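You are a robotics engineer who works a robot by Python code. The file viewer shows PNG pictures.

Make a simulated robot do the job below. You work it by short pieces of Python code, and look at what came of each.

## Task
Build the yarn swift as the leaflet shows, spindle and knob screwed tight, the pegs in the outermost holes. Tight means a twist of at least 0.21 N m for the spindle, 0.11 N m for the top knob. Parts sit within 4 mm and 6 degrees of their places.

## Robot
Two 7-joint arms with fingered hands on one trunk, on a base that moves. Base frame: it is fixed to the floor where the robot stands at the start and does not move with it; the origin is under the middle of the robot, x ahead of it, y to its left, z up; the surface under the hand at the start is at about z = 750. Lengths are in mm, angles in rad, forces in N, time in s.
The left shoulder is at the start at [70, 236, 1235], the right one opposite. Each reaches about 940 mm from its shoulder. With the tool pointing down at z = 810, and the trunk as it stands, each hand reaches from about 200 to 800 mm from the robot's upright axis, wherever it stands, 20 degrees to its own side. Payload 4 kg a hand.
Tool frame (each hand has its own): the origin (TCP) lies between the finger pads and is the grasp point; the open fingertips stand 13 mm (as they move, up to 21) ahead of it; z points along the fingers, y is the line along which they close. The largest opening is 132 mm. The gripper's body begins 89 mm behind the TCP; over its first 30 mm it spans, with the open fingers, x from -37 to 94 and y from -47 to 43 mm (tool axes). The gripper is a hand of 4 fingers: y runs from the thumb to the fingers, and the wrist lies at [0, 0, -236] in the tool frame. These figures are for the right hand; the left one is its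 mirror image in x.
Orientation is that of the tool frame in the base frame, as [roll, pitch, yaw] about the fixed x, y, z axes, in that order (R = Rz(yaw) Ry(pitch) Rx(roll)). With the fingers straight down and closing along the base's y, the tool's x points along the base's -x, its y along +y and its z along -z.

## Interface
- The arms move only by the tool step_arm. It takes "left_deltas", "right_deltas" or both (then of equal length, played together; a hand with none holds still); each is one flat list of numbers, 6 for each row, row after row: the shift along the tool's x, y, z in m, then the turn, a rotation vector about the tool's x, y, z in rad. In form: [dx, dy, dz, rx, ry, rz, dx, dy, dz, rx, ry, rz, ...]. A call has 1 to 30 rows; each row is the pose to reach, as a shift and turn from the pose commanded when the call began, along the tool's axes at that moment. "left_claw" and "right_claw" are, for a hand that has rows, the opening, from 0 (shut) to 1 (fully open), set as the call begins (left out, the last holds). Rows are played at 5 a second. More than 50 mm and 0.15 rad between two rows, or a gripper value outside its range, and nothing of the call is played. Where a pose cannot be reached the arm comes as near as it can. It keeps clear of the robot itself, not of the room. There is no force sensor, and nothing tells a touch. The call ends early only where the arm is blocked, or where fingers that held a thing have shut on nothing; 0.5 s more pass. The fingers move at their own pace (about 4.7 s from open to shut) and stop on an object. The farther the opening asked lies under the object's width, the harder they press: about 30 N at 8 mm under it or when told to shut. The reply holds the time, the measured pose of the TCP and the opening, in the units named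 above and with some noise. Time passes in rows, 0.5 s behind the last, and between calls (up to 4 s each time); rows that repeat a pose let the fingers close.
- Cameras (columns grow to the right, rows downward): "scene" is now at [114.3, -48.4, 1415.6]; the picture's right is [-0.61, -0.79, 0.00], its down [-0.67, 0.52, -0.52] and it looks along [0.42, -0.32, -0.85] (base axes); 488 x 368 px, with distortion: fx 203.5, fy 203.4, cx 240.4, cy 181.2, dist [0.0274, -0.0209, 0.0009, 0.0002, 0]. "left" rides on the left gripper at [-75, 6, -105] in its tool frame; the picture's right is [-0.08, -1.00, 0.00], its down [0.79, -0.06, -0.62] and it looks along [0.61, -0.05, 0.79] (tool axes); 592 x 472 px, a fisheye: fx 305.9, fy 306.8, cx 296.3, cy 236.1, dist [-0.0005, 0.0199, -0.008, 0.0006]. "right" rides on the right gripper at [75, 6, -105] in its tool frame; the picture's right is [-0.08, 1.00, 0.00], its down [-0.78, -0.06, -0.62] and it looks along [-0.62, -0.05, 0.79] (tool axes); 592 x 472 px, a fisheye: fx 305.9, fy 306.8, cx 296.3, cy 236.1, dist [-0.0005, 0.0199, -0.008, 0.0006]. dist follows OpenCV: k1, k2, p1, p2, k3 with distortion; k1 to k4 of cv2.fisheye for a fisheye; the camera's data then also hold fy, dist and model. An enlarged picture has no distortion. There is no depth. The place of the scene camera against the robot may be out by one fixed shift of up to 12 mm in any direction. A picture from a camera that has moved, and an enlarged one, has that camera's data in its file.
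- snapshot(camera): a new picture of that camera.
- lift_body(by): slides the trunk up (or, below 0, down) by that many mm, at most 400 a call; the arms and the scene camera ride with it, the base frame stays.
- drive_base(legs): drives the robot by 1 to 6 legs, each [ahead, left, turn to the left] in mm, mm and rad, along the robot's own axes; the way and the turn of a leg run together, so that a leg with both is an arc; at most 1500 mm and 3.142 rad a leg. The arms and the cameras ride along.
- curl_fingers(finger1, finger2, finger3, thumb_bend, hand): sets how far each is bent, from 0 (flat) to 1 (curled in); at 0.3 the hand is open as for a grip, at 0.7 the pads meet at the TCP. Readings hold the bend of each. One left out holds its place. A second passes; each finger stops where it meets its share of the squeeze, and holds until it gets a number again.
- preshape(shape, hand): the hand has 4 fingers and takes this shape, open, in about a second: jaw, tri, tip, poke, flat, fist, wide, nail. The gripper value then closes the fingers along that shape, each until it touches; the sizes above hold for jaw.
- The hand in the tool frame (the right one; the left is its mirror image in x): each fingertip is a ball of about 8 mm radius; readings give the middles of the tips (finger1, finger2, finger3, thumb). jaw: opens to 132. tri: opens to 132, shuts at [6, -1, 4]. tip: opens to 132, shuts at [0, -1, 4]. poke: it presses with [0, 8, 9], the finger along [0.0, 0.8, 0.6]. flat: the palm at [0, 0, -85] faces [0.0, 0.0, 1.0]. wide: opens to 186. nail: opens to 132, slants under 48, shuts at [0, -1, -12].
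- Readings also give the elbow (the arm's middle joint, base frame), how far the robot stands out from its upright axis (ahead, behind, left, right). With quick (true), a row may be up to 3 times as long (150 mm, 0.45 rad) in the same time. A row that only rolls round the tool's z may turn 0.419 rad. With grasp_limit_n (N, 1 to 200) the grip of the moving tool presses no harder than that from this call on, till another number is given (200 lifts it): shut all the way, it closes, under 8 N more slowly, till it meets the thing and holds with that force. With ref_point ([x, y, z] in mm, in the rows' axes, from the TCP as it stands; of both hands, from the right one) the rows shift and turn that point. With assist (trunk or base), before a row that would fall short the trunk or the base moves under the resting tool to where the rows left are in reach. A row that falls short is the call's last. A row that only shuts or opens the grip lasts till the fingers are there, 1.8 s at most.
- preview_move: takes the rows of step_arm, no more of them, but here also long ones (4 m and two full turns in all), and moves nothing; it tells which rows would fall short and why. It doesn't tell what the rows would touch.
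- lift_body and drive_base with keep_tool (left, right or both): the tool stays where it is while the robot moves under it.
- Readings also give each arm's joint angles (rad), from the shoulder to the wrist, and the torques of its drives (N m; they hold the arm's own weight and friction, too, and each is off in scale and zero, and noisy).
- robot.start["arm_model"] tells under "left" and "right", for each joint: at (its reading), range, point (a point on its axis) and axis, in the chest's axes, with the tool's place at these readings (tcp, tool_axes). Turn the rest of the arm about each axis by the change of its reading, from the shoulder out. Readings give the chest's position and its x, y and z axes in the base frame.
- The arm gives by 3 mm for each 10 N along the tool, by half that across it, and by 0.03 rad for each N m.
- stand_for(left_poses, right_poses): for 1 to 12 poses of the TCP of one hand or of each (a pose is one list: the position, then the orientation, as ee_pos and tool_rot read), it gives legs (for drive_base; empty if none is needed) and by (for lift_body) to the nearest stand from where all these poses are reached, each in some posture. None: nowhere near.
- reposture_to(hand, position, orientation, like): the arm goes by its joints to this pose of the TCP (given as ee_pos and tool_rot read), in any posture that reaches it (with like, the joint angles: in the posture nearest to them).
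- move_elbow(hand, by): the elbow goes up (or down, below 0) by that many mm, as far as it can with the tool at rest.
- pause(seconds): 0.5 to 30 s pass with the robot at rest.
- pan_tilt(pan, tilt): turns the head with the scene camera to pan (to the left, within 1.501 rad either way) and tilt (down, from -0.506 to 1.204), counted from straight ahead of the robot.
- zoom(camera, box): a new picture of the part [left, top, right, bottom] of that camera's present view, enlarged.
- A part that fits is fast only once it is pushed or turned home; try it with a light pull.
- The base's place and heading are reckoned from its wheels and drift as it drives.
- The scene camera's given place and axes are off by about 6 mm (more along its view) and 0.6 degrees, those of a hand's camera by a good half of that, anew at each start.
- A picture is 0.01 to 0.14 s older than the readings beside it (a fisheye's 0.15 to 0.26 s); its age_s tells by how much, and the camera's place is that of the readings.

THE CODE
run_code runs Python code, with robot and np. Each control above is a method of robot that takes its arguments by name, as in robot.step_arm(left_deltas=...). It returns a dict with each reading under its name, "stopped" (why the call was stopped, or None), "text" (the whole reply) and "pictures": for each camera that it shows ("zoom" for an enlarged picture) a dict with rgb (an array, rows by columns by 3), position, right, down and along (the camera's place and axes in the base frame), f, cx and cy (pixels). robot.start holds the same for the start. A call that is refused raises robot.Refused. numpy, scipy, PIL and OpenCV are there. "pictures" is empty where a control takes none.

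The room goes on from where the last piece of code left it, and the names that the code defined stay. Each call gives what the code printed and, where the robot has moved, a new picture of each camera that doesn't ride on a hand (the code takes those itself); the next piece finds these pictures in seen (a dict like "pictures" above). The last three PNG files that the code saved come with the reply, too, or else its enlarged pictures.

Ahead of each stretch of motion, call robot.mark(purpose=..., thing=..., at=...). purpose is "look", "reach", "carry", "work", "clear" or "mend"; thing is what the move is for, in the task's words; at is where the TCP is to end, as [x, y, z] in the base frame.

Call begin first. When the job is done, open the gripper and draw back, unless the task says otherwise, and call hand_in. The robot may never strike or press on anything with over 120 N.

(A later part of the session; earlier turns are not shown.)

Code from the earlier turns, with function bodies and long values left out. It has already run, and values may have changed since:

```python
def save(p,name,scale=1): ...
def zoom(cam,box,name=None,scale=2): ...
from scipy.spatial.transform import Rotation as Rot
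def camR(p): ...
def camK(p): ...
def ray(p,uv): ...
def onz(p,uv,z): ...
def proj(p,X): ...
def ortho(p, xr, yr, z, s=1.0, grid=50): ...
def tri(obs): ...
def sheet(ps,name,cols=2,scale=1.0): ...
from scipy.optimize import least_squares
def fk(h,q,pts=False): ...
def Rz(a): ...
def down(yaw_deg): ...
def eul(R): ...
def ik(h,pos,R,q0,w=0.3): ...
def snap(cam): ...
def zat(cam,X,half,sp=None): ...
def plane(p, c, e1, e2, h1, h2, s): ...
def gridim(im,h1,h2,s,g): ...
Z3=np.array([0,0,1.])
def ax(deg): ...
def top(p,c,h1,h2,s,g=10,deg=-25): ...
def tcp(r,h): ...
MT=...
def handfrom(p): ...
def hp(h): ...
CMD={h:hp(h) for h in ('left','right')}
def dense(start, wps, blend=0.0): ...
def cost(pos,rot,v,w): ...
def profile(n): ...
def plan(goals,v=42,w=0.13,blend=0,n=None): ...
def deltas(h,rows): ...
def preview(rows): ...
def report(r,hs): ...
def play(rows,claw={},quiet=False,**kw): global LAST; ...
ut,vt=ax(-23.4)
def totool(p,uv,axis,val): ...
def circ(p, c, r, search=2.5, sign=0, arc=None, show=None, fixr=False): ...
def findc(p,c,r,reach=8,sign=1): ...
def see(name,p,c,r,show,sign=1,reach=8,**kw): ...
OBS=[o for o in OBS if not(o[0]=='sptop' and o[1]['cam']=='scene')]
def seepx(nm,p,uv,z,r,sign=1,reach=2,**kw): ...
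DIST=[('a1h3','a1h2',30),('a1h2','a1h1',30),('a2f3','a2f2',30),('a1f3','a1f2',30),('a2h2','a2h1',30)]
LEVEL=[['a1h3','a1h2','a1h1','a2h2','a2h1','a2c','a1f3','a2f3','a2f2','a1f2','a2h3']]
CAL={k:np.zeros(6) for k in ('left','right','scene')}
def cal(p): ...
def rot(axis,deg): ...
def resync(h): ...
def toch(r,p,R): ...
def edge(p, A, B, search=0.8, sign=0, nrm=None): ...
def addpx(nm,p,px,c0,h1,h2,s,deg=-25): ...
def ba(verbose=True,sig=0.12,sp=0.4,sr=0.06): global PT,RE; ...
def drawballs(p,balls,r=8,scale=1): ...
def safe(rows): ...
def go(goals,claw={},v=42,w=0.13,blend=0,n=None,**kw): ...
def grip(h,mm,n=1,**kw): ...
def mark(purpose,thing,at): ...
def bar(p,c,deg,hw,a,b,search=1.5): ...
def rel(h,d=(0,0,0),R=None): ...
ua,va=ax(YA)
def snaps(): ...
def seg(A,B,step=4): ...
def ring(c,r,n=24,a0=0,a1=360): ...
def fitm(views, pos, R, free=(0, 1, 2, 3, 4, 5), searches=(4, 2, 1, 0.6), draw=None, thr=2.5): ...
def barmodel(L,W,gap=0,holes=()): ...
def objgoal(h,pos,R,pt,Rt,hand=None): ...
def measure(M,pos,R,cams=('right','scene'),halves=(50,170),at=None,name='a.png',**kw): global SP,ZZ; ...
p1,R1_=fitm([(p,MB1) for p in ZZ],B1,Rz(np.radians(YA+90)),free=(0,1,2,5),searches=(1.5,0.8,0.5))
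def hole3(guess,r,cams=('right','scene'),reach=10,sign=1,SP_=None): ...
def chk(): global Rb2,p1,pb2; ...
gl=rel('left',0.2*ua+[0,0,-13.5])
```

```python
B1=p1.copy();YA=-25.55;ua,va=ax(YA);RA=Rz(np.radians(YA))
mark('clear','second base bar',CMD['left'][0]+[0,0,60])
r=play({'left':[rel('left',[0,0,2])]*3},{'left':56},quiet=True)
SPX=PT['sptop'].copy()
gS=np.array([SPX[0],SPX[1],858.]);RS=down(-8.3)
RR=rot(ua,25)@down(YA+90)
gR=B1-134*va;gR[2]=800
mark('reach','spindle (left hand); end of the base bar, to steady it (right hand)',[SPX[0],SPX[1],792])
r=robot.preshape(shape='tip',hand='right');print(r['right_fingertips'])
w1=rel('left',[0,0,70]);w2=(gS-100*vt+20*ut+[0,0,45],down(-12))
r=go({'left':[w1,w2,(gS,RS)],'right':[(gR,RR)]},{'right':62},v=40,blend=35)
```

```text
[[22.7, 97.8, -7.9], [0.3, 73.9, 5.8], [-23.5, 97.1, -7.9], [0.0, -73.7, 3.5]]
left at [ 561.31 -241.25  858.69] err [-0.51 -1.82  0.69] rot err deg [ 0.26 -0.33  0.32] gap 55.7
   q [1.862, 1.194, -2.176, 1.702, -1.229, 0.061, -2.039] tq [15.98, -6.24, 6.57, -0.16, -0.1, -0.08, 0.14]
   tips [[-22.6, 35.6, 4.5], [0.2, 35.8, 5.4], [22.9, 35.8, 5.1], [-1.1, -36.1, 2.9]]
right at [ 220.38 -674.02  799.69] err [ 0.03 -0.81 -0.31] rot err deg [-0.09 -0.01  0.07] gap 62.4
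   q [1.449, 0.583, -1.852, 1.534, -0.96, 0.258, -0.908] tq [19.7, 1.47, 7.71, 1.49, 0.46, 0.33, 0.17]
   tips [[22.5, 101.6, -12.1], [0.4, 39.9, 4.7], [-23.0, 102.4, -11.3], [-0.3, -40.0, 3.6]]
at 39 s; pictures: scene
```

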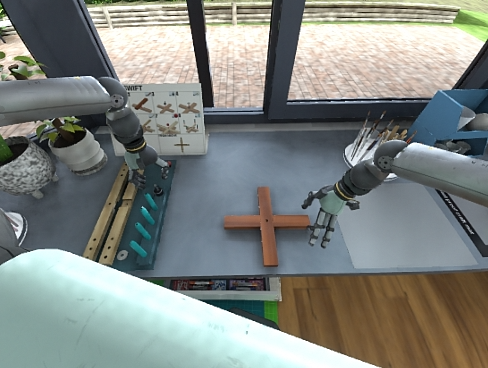

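```python
SP=snaps();sh=[]
for h in ('left','right'): t,R=handfrom(SP[h]);print(h,t,t-CMD[h][0],np.degrees(Rot.from_matrix(R@CMD[h][1].T).as_rotvec()))
ls=zat('left',SPX-[0,0,25],45,SP['left']);ss=zat('scene',SPX-[0,0,25],45,SP['scene']);rs=zat('right',SPX-[0,0,25],45,SP['right'])
sheet([SP['left'],SP['right'],ls,ss,rs,zat('scene',gR,120,SP['scene'])],'a.png',cols=3)
```

```text
left [ 561.31 -241.25  858.69] [-0.51 -1.82  0.69] [ 0.26 -0.33  0.32]
right [ 220.38 -674.02  799.69] [ 0.03 -0.81 -0.31] [-0.09 -0.01  0.07]
at 39 s; pictures: a.png
```

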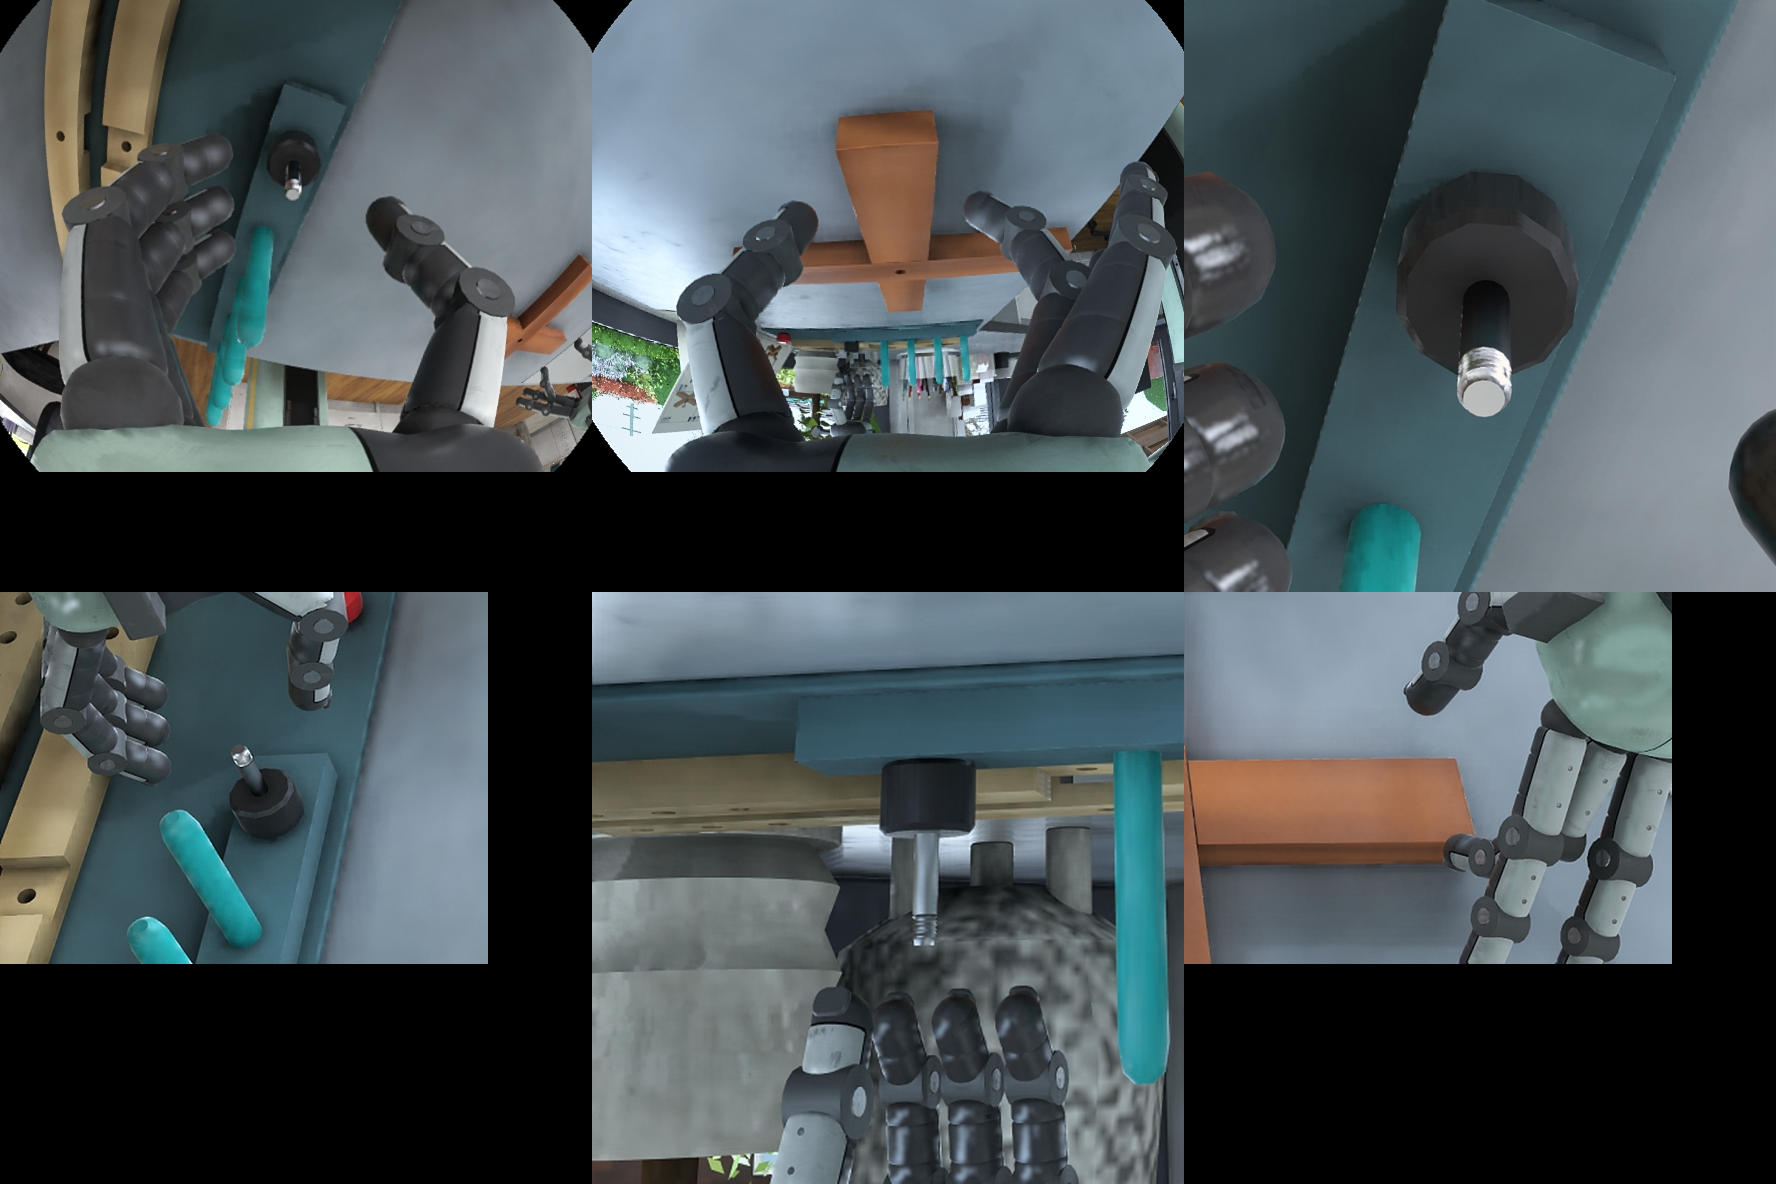

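```python
sh=[]
see('sptop',ls,onz(ls,(299,398),835),3.05,sh,-1,reach=0)
OBS.append(('sptop',rs,np.array([333,353.5])))
for nm in ('a1c','a2c'): see(nm,zat('left',PT[nm],15,SP['left']),PT[nm],4.4,sh)
for nm in ('a1c','a2c'): see(nm,zat('scene',PT[nm],15,SP['scene']),PT[nm],4.4,sh)
for c_ in ('scene','right'): see('b2n',zat(c_,B1,15,SP[c_]),B1,4.6,sh,reach=14)
sheet(sh,'b.png',cols=4)
ba(False);print(PT['sptop'],PT['b2n'],PT['ins'])
def side(p,c,h1,h2,s,g=10):
    q=cal(p);w=np.array(c)-q['position'];w[2]=0;w/=np.linalg.norm(w);e1=np.cross(w,Z3)
    return gridim(plane(q,c,e1,Z3,h1,h2,s),h1,h2,s,g)
t,R=handfrom(SP['left']);tips=np.array([[-23,35.8,5],[0,35.8,5],[23,35.8,5],[0,-37.3,3.7]])@R.T+t
c_=PT['sptop'].copy();c_[2]=820
sheet([side(rs,c_,50,70,6),drawballs(rs,tips),top(cal(ls),[c_[0],c_[1],799],25,25,12,5,-8.3)],'a.png',cols=3)
```

```text
sptop left [ 561.33 -239.52  835.  ] 3.04 0.02
a1c left [ 575.2  -115.17  768.19] 4.49 0.02
a2c left [597.87 -62.39 777.36] 4.47 0.02
a1c scene [ 576.45 -119.99  768.19] 4.42 0.02
a2c scene [598.88 -67.21 777.36] 4.38 0.04
b2n scene [ 279.46 -558.24  775.54] 4.74 0.05
b2n right [ 272.57 -559.88  775.54] 4.33 0.13
left [ 0.55  2.07  2.15  0.4  -0.1   0.06] +- [0.9  1.14 1.69 0.06 0.07 0.06] ('tool', array([ 2.9 , -0.78,  0.42]))
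right [-0.89  2.92  1.38  0.06 -0.35  0.07] +- [0.89 1.55 1.27 0.1  0.09 0.09] ('tool', array([-3.07, -1.13, -0.72]))
scene [-5.2   9.24  0.07  0.51  0.11  0.08] +- [1.7  1.91 1.6  0.1  0.11 0.07] 
odo [-0.99  1.71 -0.13] cost 25.32070857187547 83
[ 560.93 -240.27  835.15] [ 279.19 -553.28  774.83] [ 277.63 -552.21  765.27]
at 39 s; pictures: b.png, a.png
```

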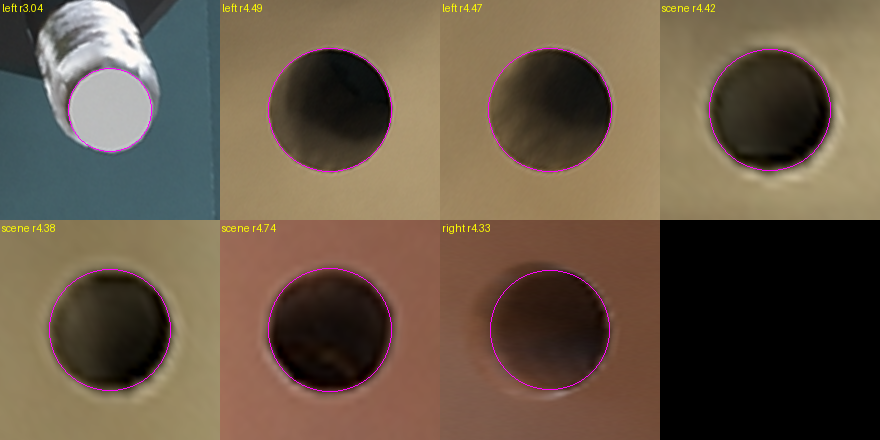

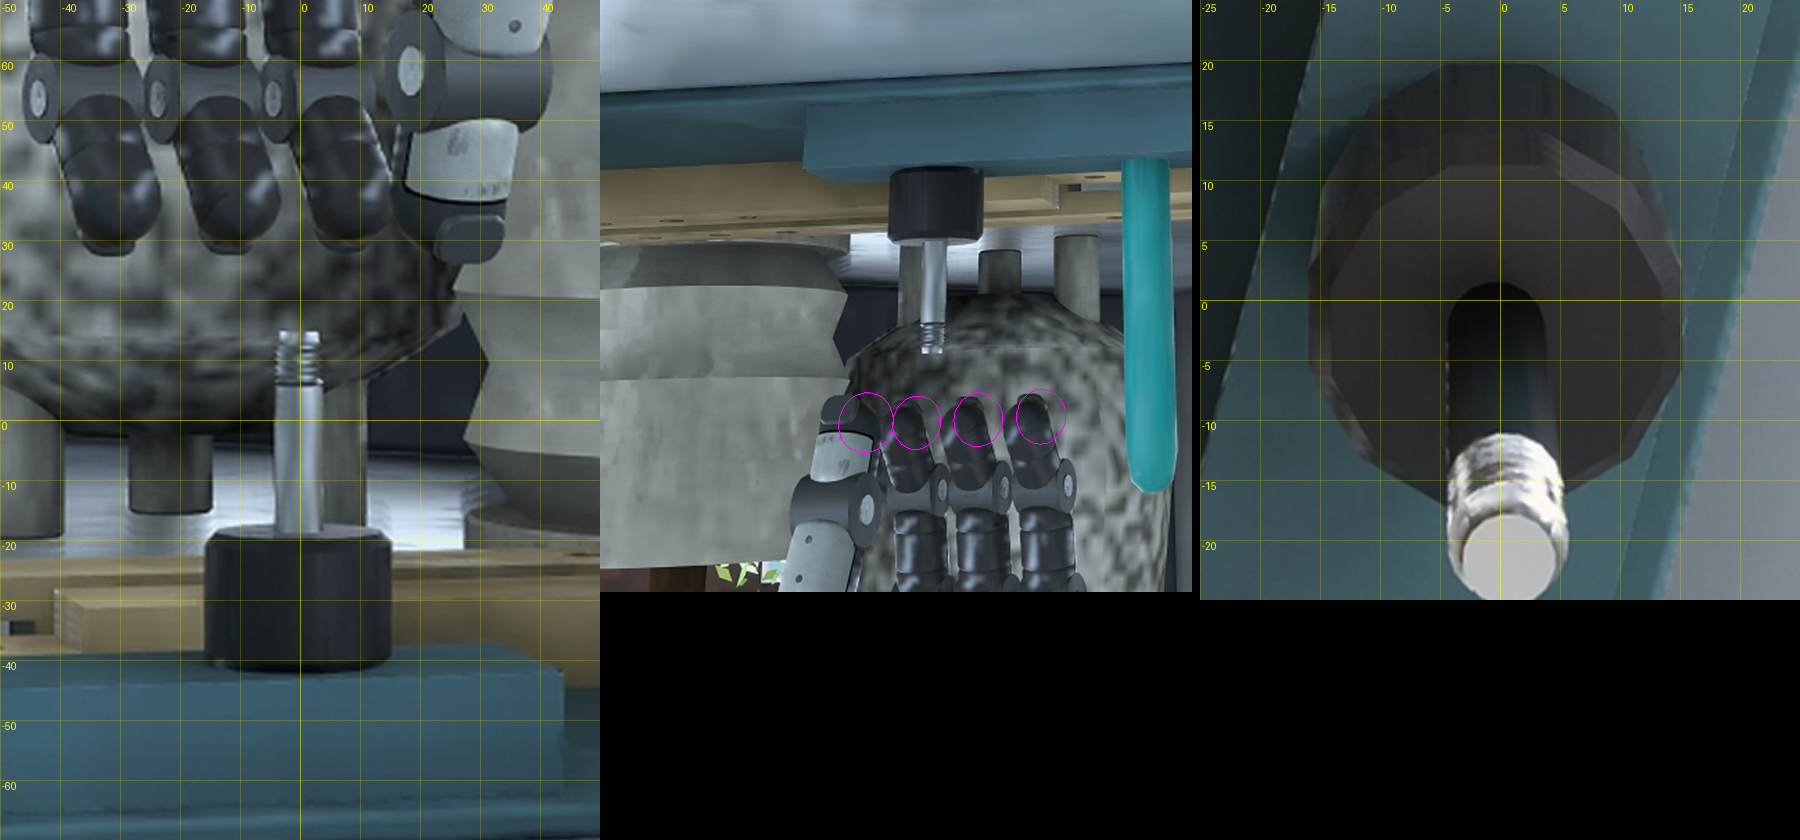

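```python
import inspect
PRI=[lambda C,X,ix:[((MT['left'][1]@C[0,:3])[0]-4.7)/0.3]]
def ba(verbose=True,sig=0.12,sp=0.4,sr=0.06):
    global PT,RE
    names=list(dict.fromkeys(o[0] for o in OBS));ix={n:i for i,n in enumerate(names)};cams=['left','right','scene']
    key=lambda p:(p['cam'],)+tuple(np.round(p['position'],2))
    keys=list(dict.fromkeys(key(o[1]) for o in OBS));ki=np.array([keys.index(key(o[1])) for o in OBS]);N=len(names)
    O=np.array([p['position'] for n,p,uv in OBS],float);Rc=np.array([camR(p) for n,p,uv in OBS]);Dw=np.array([ray(p,uv)[0] for n,p,uv in OBS])
    Dc=np.einsum('nji,nj->ni',Rc,Dw);ci=np.array([cams.index(p['cam']) for n,p,uv in OBS]);old=np.array([p.get('old',0) for n,p,uv in OBS]);ni=np.array([ix[o[0]] for o in OBS])
    X0=np.array([PT[nm] if nm in PT else next(onz(p,uv,780) for n,p,uv in OBS if n==nm) for nm in names])
    def res(x,raw=False):
        C=x[:18].reshape(3,6);od=x[18:21];X=x[21:21+3*N].reshape(-1,3);E=x[21+3*N:].reshape(-1,6)
        o=O+np.einsum('nij,nj->ni',Rc,C[ci,:3])+E[ki,:3];d=Rot.from_rotvec(np.radians(E[ki,3:])).apply(np.einsum('nij,nj->ni',Rc,Rot.from_rotvec(np.radians(C[ci,3:])).apply(Dc)))
        Xo=X[ni].copy();Xo[old==1]=Xo[old==1]@Rz(np.radians(od[2])).T+[od[0],od[1],0]
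        e=Xo-o;dist=(e*d).sum(1);e=e-d*dist[:,None]
        if raw: return e
        w=1/np.hypot(sig,dist*0.0003)
        r=[(e*w[:,None]).ravel(),(C[:2]/[2.5,2.5,3,.25,.25,.25]).ravel(),C[2]/[8,8,10,.5,.5,.5],od/[10,10,1],(X[:,2]-780)/500,(E/[sp,sp,sp,sr,sr,sr]).ravel()]
        r.append([(np.linalg.norm(X[ix[a]]-X[ix[b]])-l)/0.08 for a,b,l in DIST if a in ix and b in ix])
        for Lv in LEVEL:
            zz=np.array([X[ix[n],2] for n in Lv if n in ix]);r.append((zz-zz.mean())/0.1)
        for f in PRI: r.append(f(C,X,ix))
        return np.concatenate(r)
    s=least_squares(res,np.r_[np.zeros(21),X0.ravel(),np.zeros(6*len(keys))]);sd=np.sqrt(np.diag(np.linalg.inv(s.jac.T@s.jac)))
    for i,k in enumerate(cams): CAL[k]=s.x[6*i:6*i+6];print(k,CAL[k],'+-',sd[6*i:6*i+6], ('tool',MT[k][1]@CAL[k][:3]) if k in MT else '')
    print('odo',s.x[18:21],'cost',s.cost,len(OBS))
    PT={n:s.x[21+3*i:24+3*i] for n,i in ix.items()};e=res(s.x,True);RE=dict(zip(keys,s.x[21+3*N:].reshape(-1,6)))
    if verbose:
        for n,i in ix.items(): print(n,PT[n],sd[21+3*i:24+3*i],' '.join('%s%s:%.1f'%(OBS[j][1]['cam'][0],'0'*old[j],np.linalg.norm(e[j])) for j in np.where(ni==i)[0]))
        for k,v in RE.items(): print(k[0],np.array(k[1:]),v)
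OBS=[o for o in OBS if not(o[0]=='b2n' and o[1]['cam']=='right')];LEVEL[1].append('b2n')
ba(False);print(PT['sptop'],PT['b2n'])
q=cal(zat('right',B1-110*va,60,SP['right']));bar(q,B1-134*va,YA+90,22,-10,60,2.5)
def aim(h,pos,R=None):
    # goal for the command such that the measured pose lands there, given the present tracking error
    t,Rh=hp(h);return (CMD[h][0]+np.array(pos,float)-t,CMD[h][1] if R is None else R@Rh.T@CMD[h][1])
gS=PT['sptop']+RS[:,1]*0.8;gS[2]=797
gR=B1-136*va;gR[2]=770.8
mark('reach','spindle (left hand); end of the base bar (right hand)',gS)
r=go({'left':[aim('left',gS,RS)],'right':[aim('right',gR,RR)]},{'left':40,'right':52},v=18)
```

```text
left [ 0.11  2.75  3.89  0.44 -0.07  0.02] +- [0.86 1.07 1.38 0.06 0.07 0.06] ('tool', array([ 4.54, -0.46,  1.37]))
right [-0.06  2.41  1.97  0.09 -0.33 -0.01] +- [0.76 1.52 1.23 0.1  0.09 0.07] ('tool', array([-3.09, -0.3 ,  0.06]))
scene [-5.31 10.98  0.64  0.53  0.09  0.04] +- [1.7  1.65 1.56 0.1  0.11 0.07] 
odo [-0.8   1.32 -0.12] cost 26.83666378817327 82
[ 559.66 -239.53  834.25] [ 277.98 -552.13  774.66]
edges [ 21.74  21.82 -21.22 -21.45] width [42.96 43.27] offset at centre 0.25 angle 64.39
left at [ 561.11 -236.41  794.75] err [ 0.83  0.51 -1.55] rot err deg [ 0.17 -0.2   0.27] gap 39.4
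   q [1.709, 1.161, -2.194, 1.63, -1.07, 0.037, -2.072] tq [15.36, -3.22, 6.42, -0.1, 0.0, -0.04, 0.17]
   tips [[-22.8, 27.6, 4.5], [-0.6, 27.9, 4.6], [23.4, 27.0, 5.7], [0.6, -30.1, 4.0]]
right at [ 221.5  -673.54  771.91] err [2.05 0.67 0.8 ] rot err deg [-0.25 -0.06  0.08] gap 51.1
   q [1.4, 0.559, -1.869, 1.475, -0.923, 0.248, -0.946] tq [20.67, 1.17, 7.63, 1.17, 0.53, 0.33, 0.05]
   tips [[23.3, 102.9, -13.2], [0.2, 33.9, 4.4], [-22.9, 102.7, -13.3], [0.2, -35.2, 3.8]]
at 41 s; pictures: scene, 251_zoom.png
```

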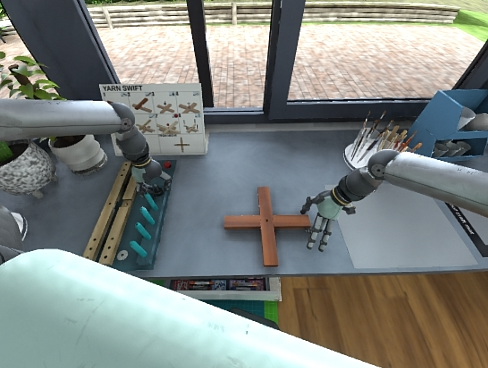

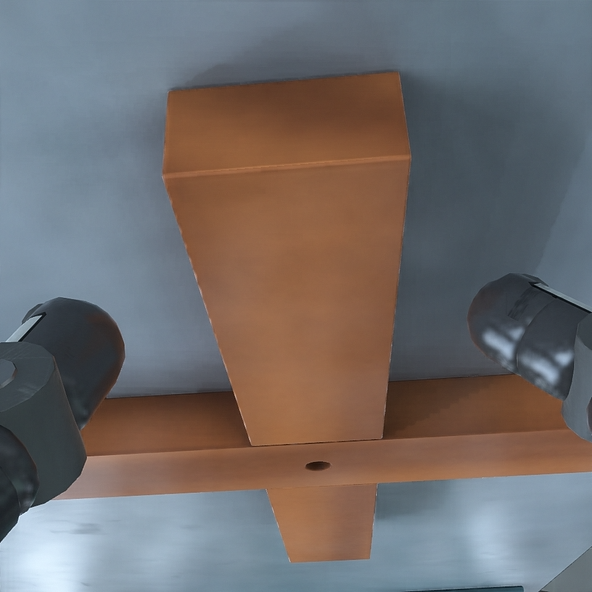

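```python
SP=snaps();sh=[];t,R=handfrom(SP['left'])
q=cal(zat('left',PT['sptop'],12,SP['left']))
c1,r1,e=circ(q,findc(q,PT['sptop'],3.05,4,-1),3.05,0.8,-1,show=sh);print(c1,r1,R.T@(c1-t),R.T@(PT['sptop']-t))
sheet([SP['left'],SP['right'],zat('left',t,35,SP['left']),zat('right',t,35,SP['right']),zat('scene',gR,50,SP['scene'])]+sh,'a.png',cols=3)
t,R=handfrom(SP['right']);print(R.T@(B1-136*va-t))
```

```text
[ 563.15 -239.95  834.25] 2.5023750840937375 [ -2.46  -3.28 -39.5 ] [  1.06  -3.37 -39.49]
[ 0.47  1.18 -4.22]
at 41 s; pictures: a.png
```

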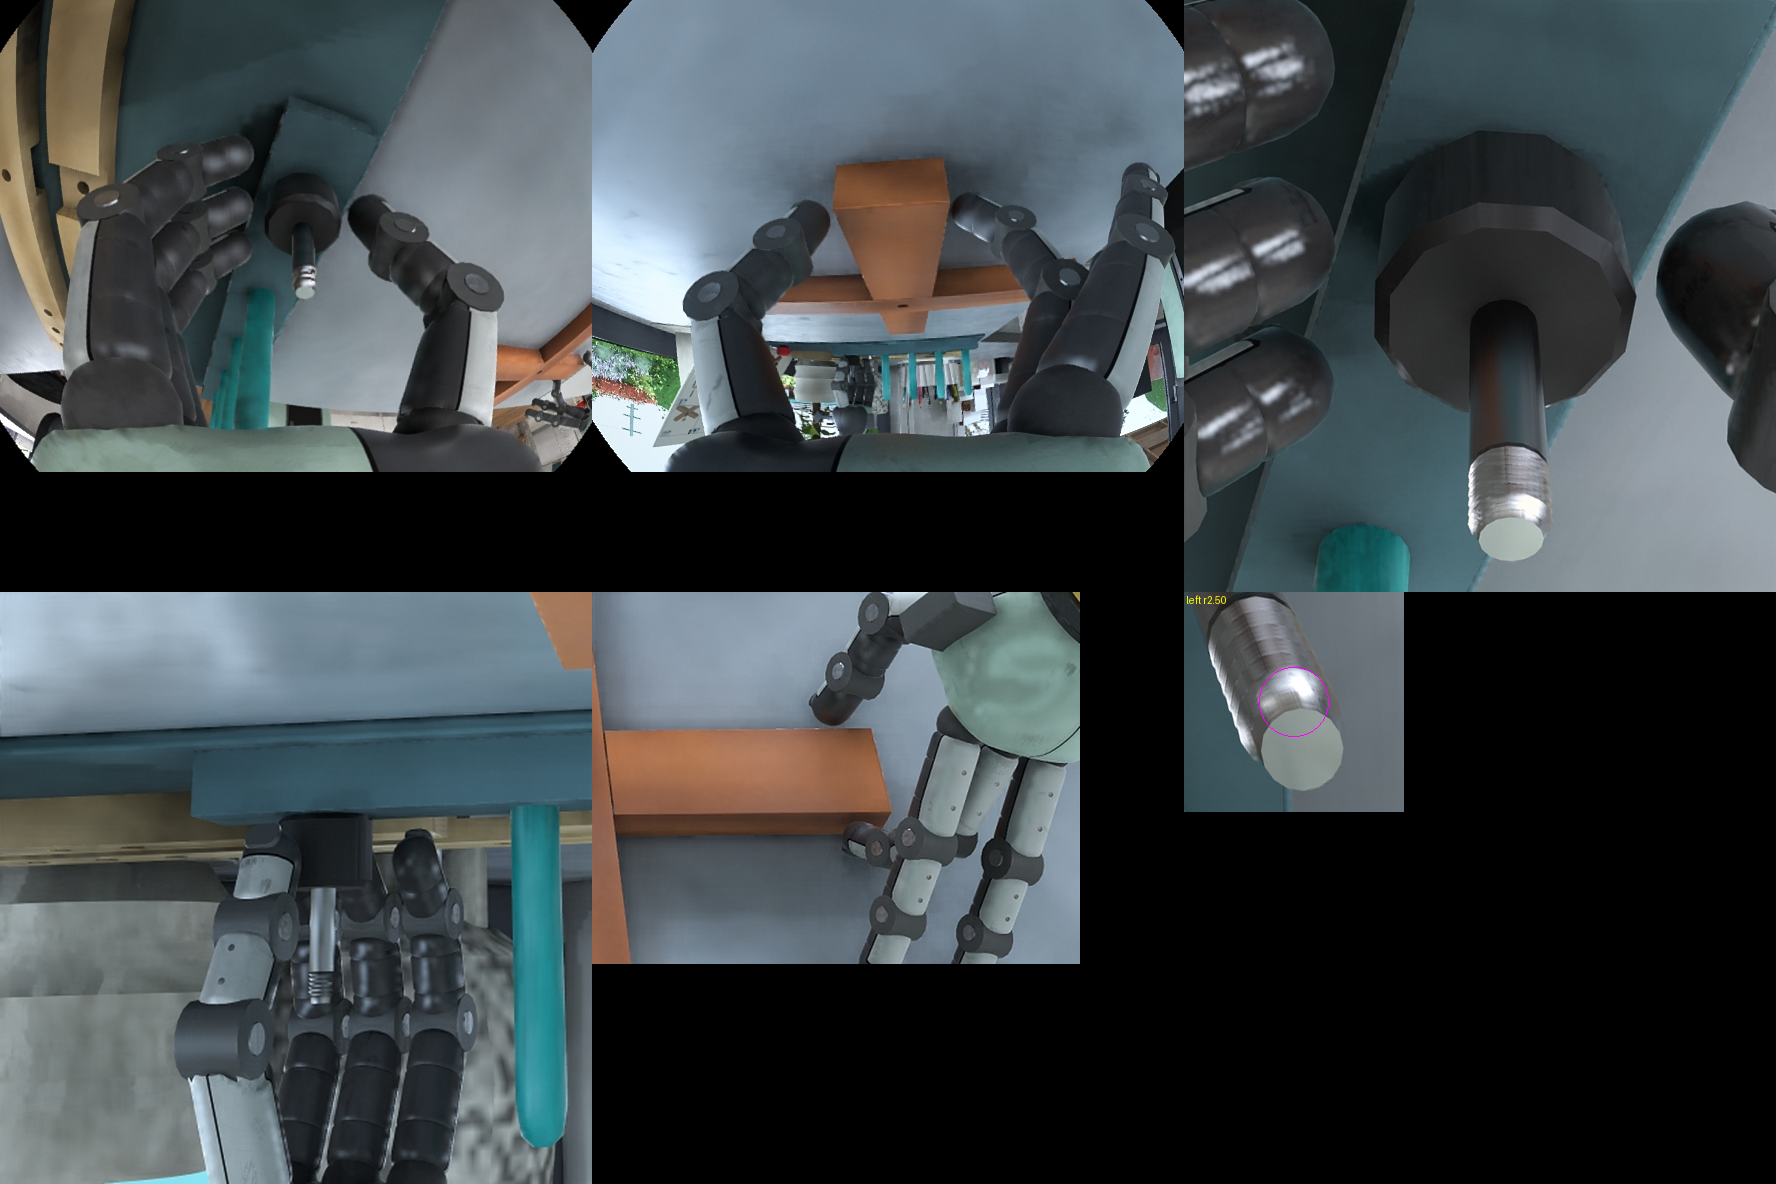

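```python
def relt(h,d,R=None): return rel(h,CMD[h][1]@np.array(d,float),R)
pl_=relt('left',[1.0,-2.3,-1.2]);pr_=relt('right',[0,1.8,0.5])
r=play({'left':[pl_]*5,'right':[pr_]*5},{'left':17,'right':33})
SP=snaps();t,R=handfrom(SP['left']);sh=[]
q=cal(zat('left',PT['sptop'],12,SP['left']))
c1,r1,e=circ(q,PT['sptop'],3.05,1.2,0,show=sh);print(c1,r1,R.T@(c1-t),R.T@(PT['sptop']-t))
a=zat('left',t,35,SP['left'])
mark('carry','spindle',B1+[0,0,27])
r=go({'left':[rel('left',[0,0,40])]},v=10)
SP=snaps();t,R=handfrom(SP['left']);rs=zat('right',t,45,SP['right'])
sheet([a,zat('left',t,35,SP['left']),side(rs,t,49,49,6),SP['right']]+sh,'a.png',cols=3)
```

```text
left at [ 558.86 -239.05  796.77] err [-0.1  -0.01 -0.75] rot err deg [-0.08 -0.18  0.26] gap 20.4
   q [1.712, 1.161, -2.192, 1.637, -1.073, 0.035, -2.066] tq [14.09, -0.59, 5.0, -0.77, -0.46, -0.23, 0.11]
   tips [[-23.8, 10.8, 2.9], [0.2, 25.0, 6.0], [22.7, 11.4, 3.6], [0.4, -17.3, 2.6]]
right at [ 219.13 -672.25  769.87] err [ 1.21  0.99 -0.8 ] rot err deg [-0.12  0.02  0.13] gap 39.1
   q [1.398, 0.562, -1.869, 1.482, -0.923, 0.244, -0.944] tq [20.69, 1.63, 8.74, 1.69, 0.74, 0.42, 0.17]
   tips [[22.5, 87.1, 0.3], [0.2, 26.3, 5.0], [-23.5, 86.8, -0.1], [-0.3, -28.7, 3.5]]
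[ 560.06 -238.35  834.25] 2.478495900146945 [ -1.02   0.63 -37.49] [ -0.79  -0.6  -37.48]
left at [ 560.07 -236.44  836.41] err [ 1.11  2.6  -1.12] rot err deg [-0.02 -0.08  0.33] gap 20.0
   q [1.794, 1.203, -2.155, 1.684, -1.185, 0.047, -2.065] tq [14.59, -5.14, 6.75, -0.55, 0.04, 0.06, 0.08]
   tips [[-23.8, 10.8, 2.9], [0.2, 25.0, 6.0], [22.7, 11.4, 3.6], [0.4, -18.5, 2.8]]
at 45 s; pictures: scene, a.png
```

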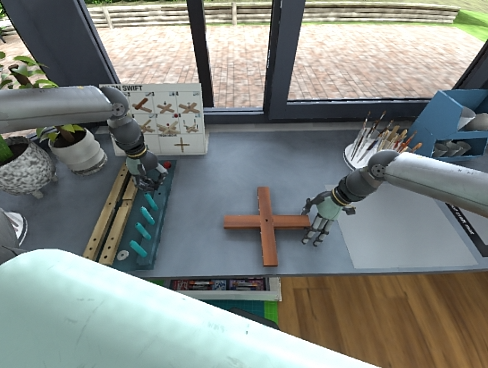

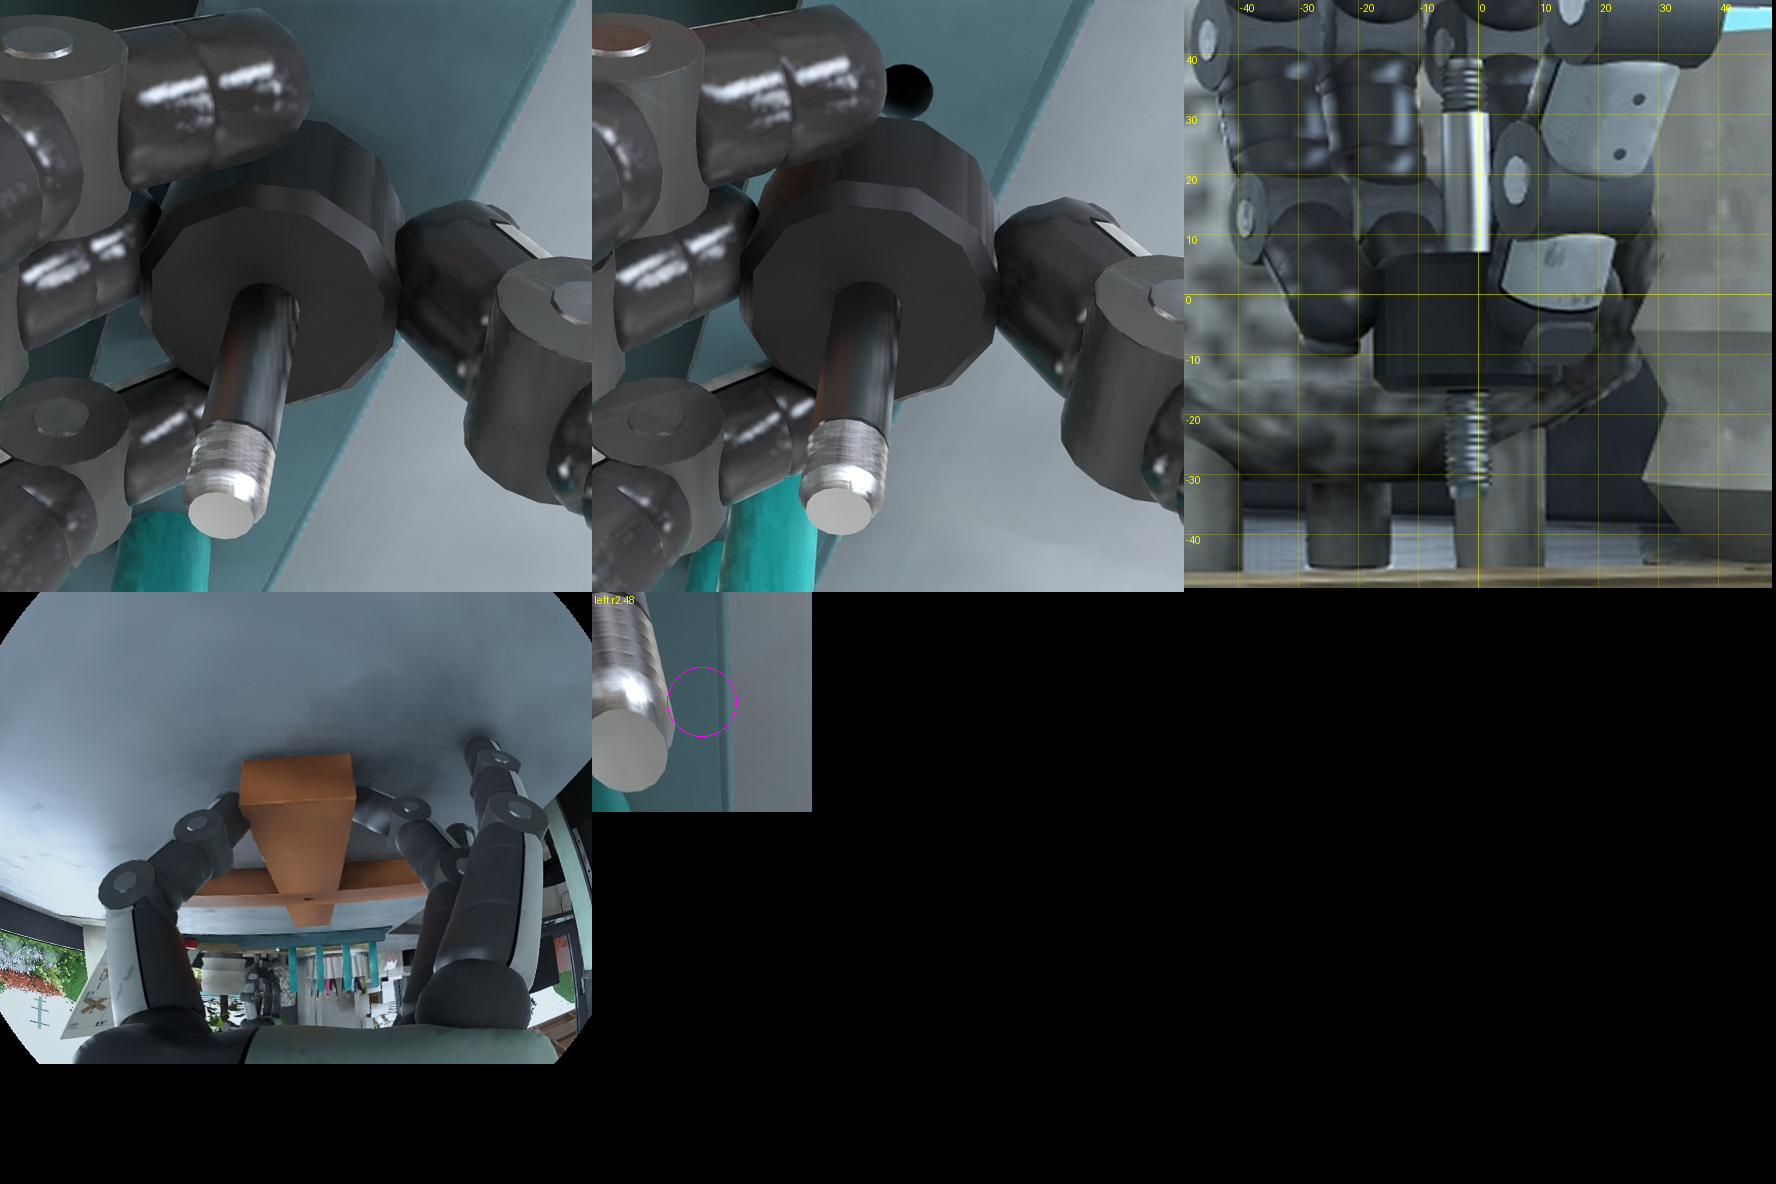

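```python
HC=PT['b2n'].copy()
w1=rel('left',-85*vt+8*ut+[0,0,8])
gq=HC+[0,0,62]+2*va
mid=((w1[0]+gq)/2+[0,0,8],down(73))
rows=safe(plan({'left':[w1,mid,(gq,down(YA+180))]},v=42,w=0.145,blend=25));print(len(rows['left']))
r=play(rows)
```

```text
24
left at [ 282.41 -551.37  835.34] err [ 3.57 -1.05 -1.32] rot err deg [-0.01 -0.19  0.3 ] gap 19.7
   q [1.599, 0.291, -1.892, 1.717, -1.253, -0.019, 1.733] tq [22.84, -0.35, 6.69, 0.03, 0.01, 0.09, 0.17]
   tips [[-22.8, 14.5, 4.2], [-0.1, 23.5, 5.9], [23.2, 11.9, 3.5], [-0.1, -20.3, 3.9]]
at 50 s; pictures: scene
```

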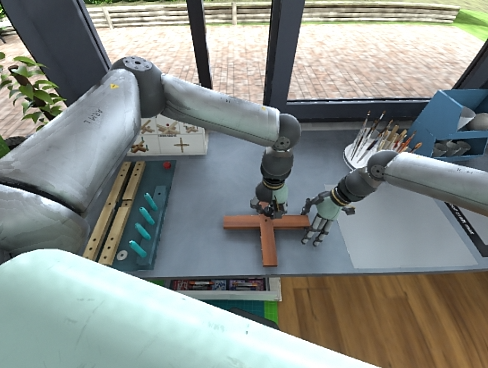

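```python
SP=snaps();t,R=handfrom(SP['left'])
ls=zat('left',t-[0,0,5],45,SP['left']);rs=zat('right',t-[0,0,12],60,SP['right']);ss=zat('scene',t-[0,0,20],60,SP['scene'])
sheet([SP['left'],SP['right'],ls,rs,ss],'a.png',cols=3)
```

```text
at 50 s; pictures: a.png
```

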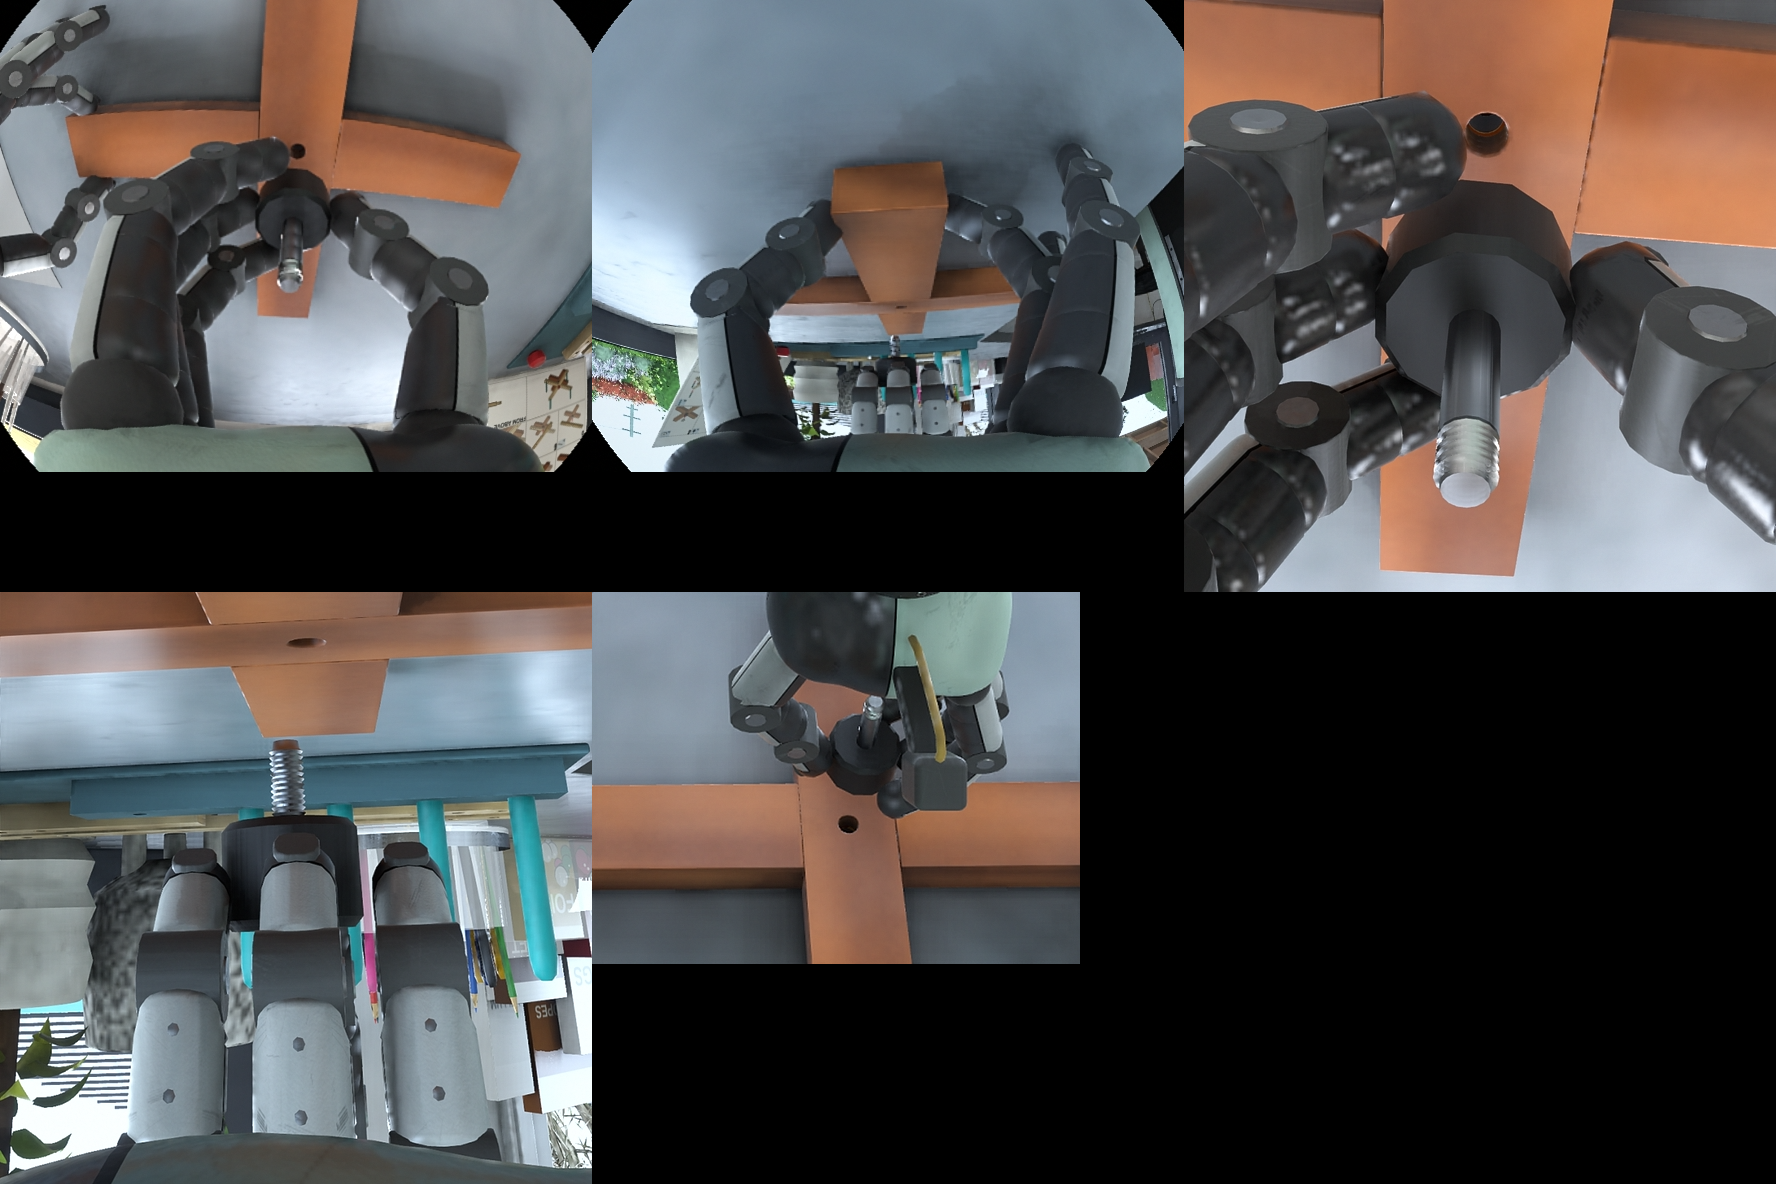

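```python
sh=[]
for c_ in ('scene','left'): see('b2m',zat(c_,HC,15,SP[c_]),HC,4.6,sh,reach=12)
OBS.append(('b2m',rs,np.array([306.5,50.5])))
LEVEL[1].append('b2m')
see('spt2',ls,onz(ls,(281,490),874),3.05,sh,0,reach=0)
s2=zat('scene',t+[0,0,38],10,SP['scene'])
ba(False);print(PT['b2m'],PT['b2n'])
OBS=[o for o in OBS if o[0]!='spt2']
def cyl(cam,r,z0,z1,step=1.5):
    d=np.hypot(cam[0],cam[1]);a=np.arctan2(cam[1],cam[0]);b=np.arccos(min(r/d,1))
    return np.vstack([seg((r*np.cos(a+s*b),r*np.sin(a+s*b),z0),(r*np.cos(a+s*b),r*np.sin(a+s*b),z1),step) for s in (1,-1)])
def MSP_top(cam):
    a=np.degrees(np.arctan2(cam[1],cam[0]))
    return np.vstack([cyl(cam,4,24,46),ring((0,0,55.5),3.05),ring((0,0,22),4,10,a-80,a+80),cyl(cam,15.3,2,20),ring((0,0,1),15.3,14,a-70,a+70),ring((0,0,20.5),15.3,14,a+100,a+260)])
def MSP_side(cam): return np.vstack([cyl(cam,15.3,2,20),cyl(cam,3.6,-16,-1),ring((0,0,-19),2.6,12)])
dr=[]
ps,Rs=fitm([(ls,MSP_top),(s2,MSP_top),(ss,MSP_top),(rs,MSP_side)],t+R@[1,1.5,16.5],rot(R[:,0],2.5),free=(0,1,2,3,4),searches=(2.5,1.5,0.8,0.5),draw=dr,thr=1.0)
print('in tool',R.T@(ps-t),R.T@Rs[:,2],'stud tip - hole',(ps-19*Rs[:,2]-PT['b2m'])@RA)
sheet(dr+sh,'a.png',cols=3)
```

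```text
b2m scene [ 280.5  -557.79  774.66] 4.72 0.09
b2m left [ 276.32 -548.16  774.66] 5.02 0.12
spt2 left [ 278.8  -552.33  874.  ] 3.1 0.04
left [-0.12  2.59  4.09  0.44 -0.07  0.01] +- [0.61 1.05 1.33 0.05 0.07 0.06] ('tool', array([ 4.56, -0.24,  1.63]))
right [-0.39  1.8   2.62  0.07 -0.27  0.03] +- [0.63 1.49 1.18 0.1  0.09 0.07] ('tool', array([-3.  , -0.63,  0.95]))
scene [-5.62 11.21  0.79  0.52  0.07  0.04] +- [1.61 1.57 1.56 0.1  0.11 0.07] 
odo [-0.77  1.22 -0.11] cost 30.45644050508281 86
[ 278.45 -549.43  774.61] [ 277.89 -551.74  774.58]
fit [ 282.69 -554.45  818.57] rpy [ 0.24 -1.92  0.04] med 0.18 [75, 92, 96, 42]
in tool [ 1.52  2.68 16.77] [-0.03  0.02 -1.  ] stud tip - hole [ 6.53 -2.35 24.97]
at 50 s; pictures: a.png
```

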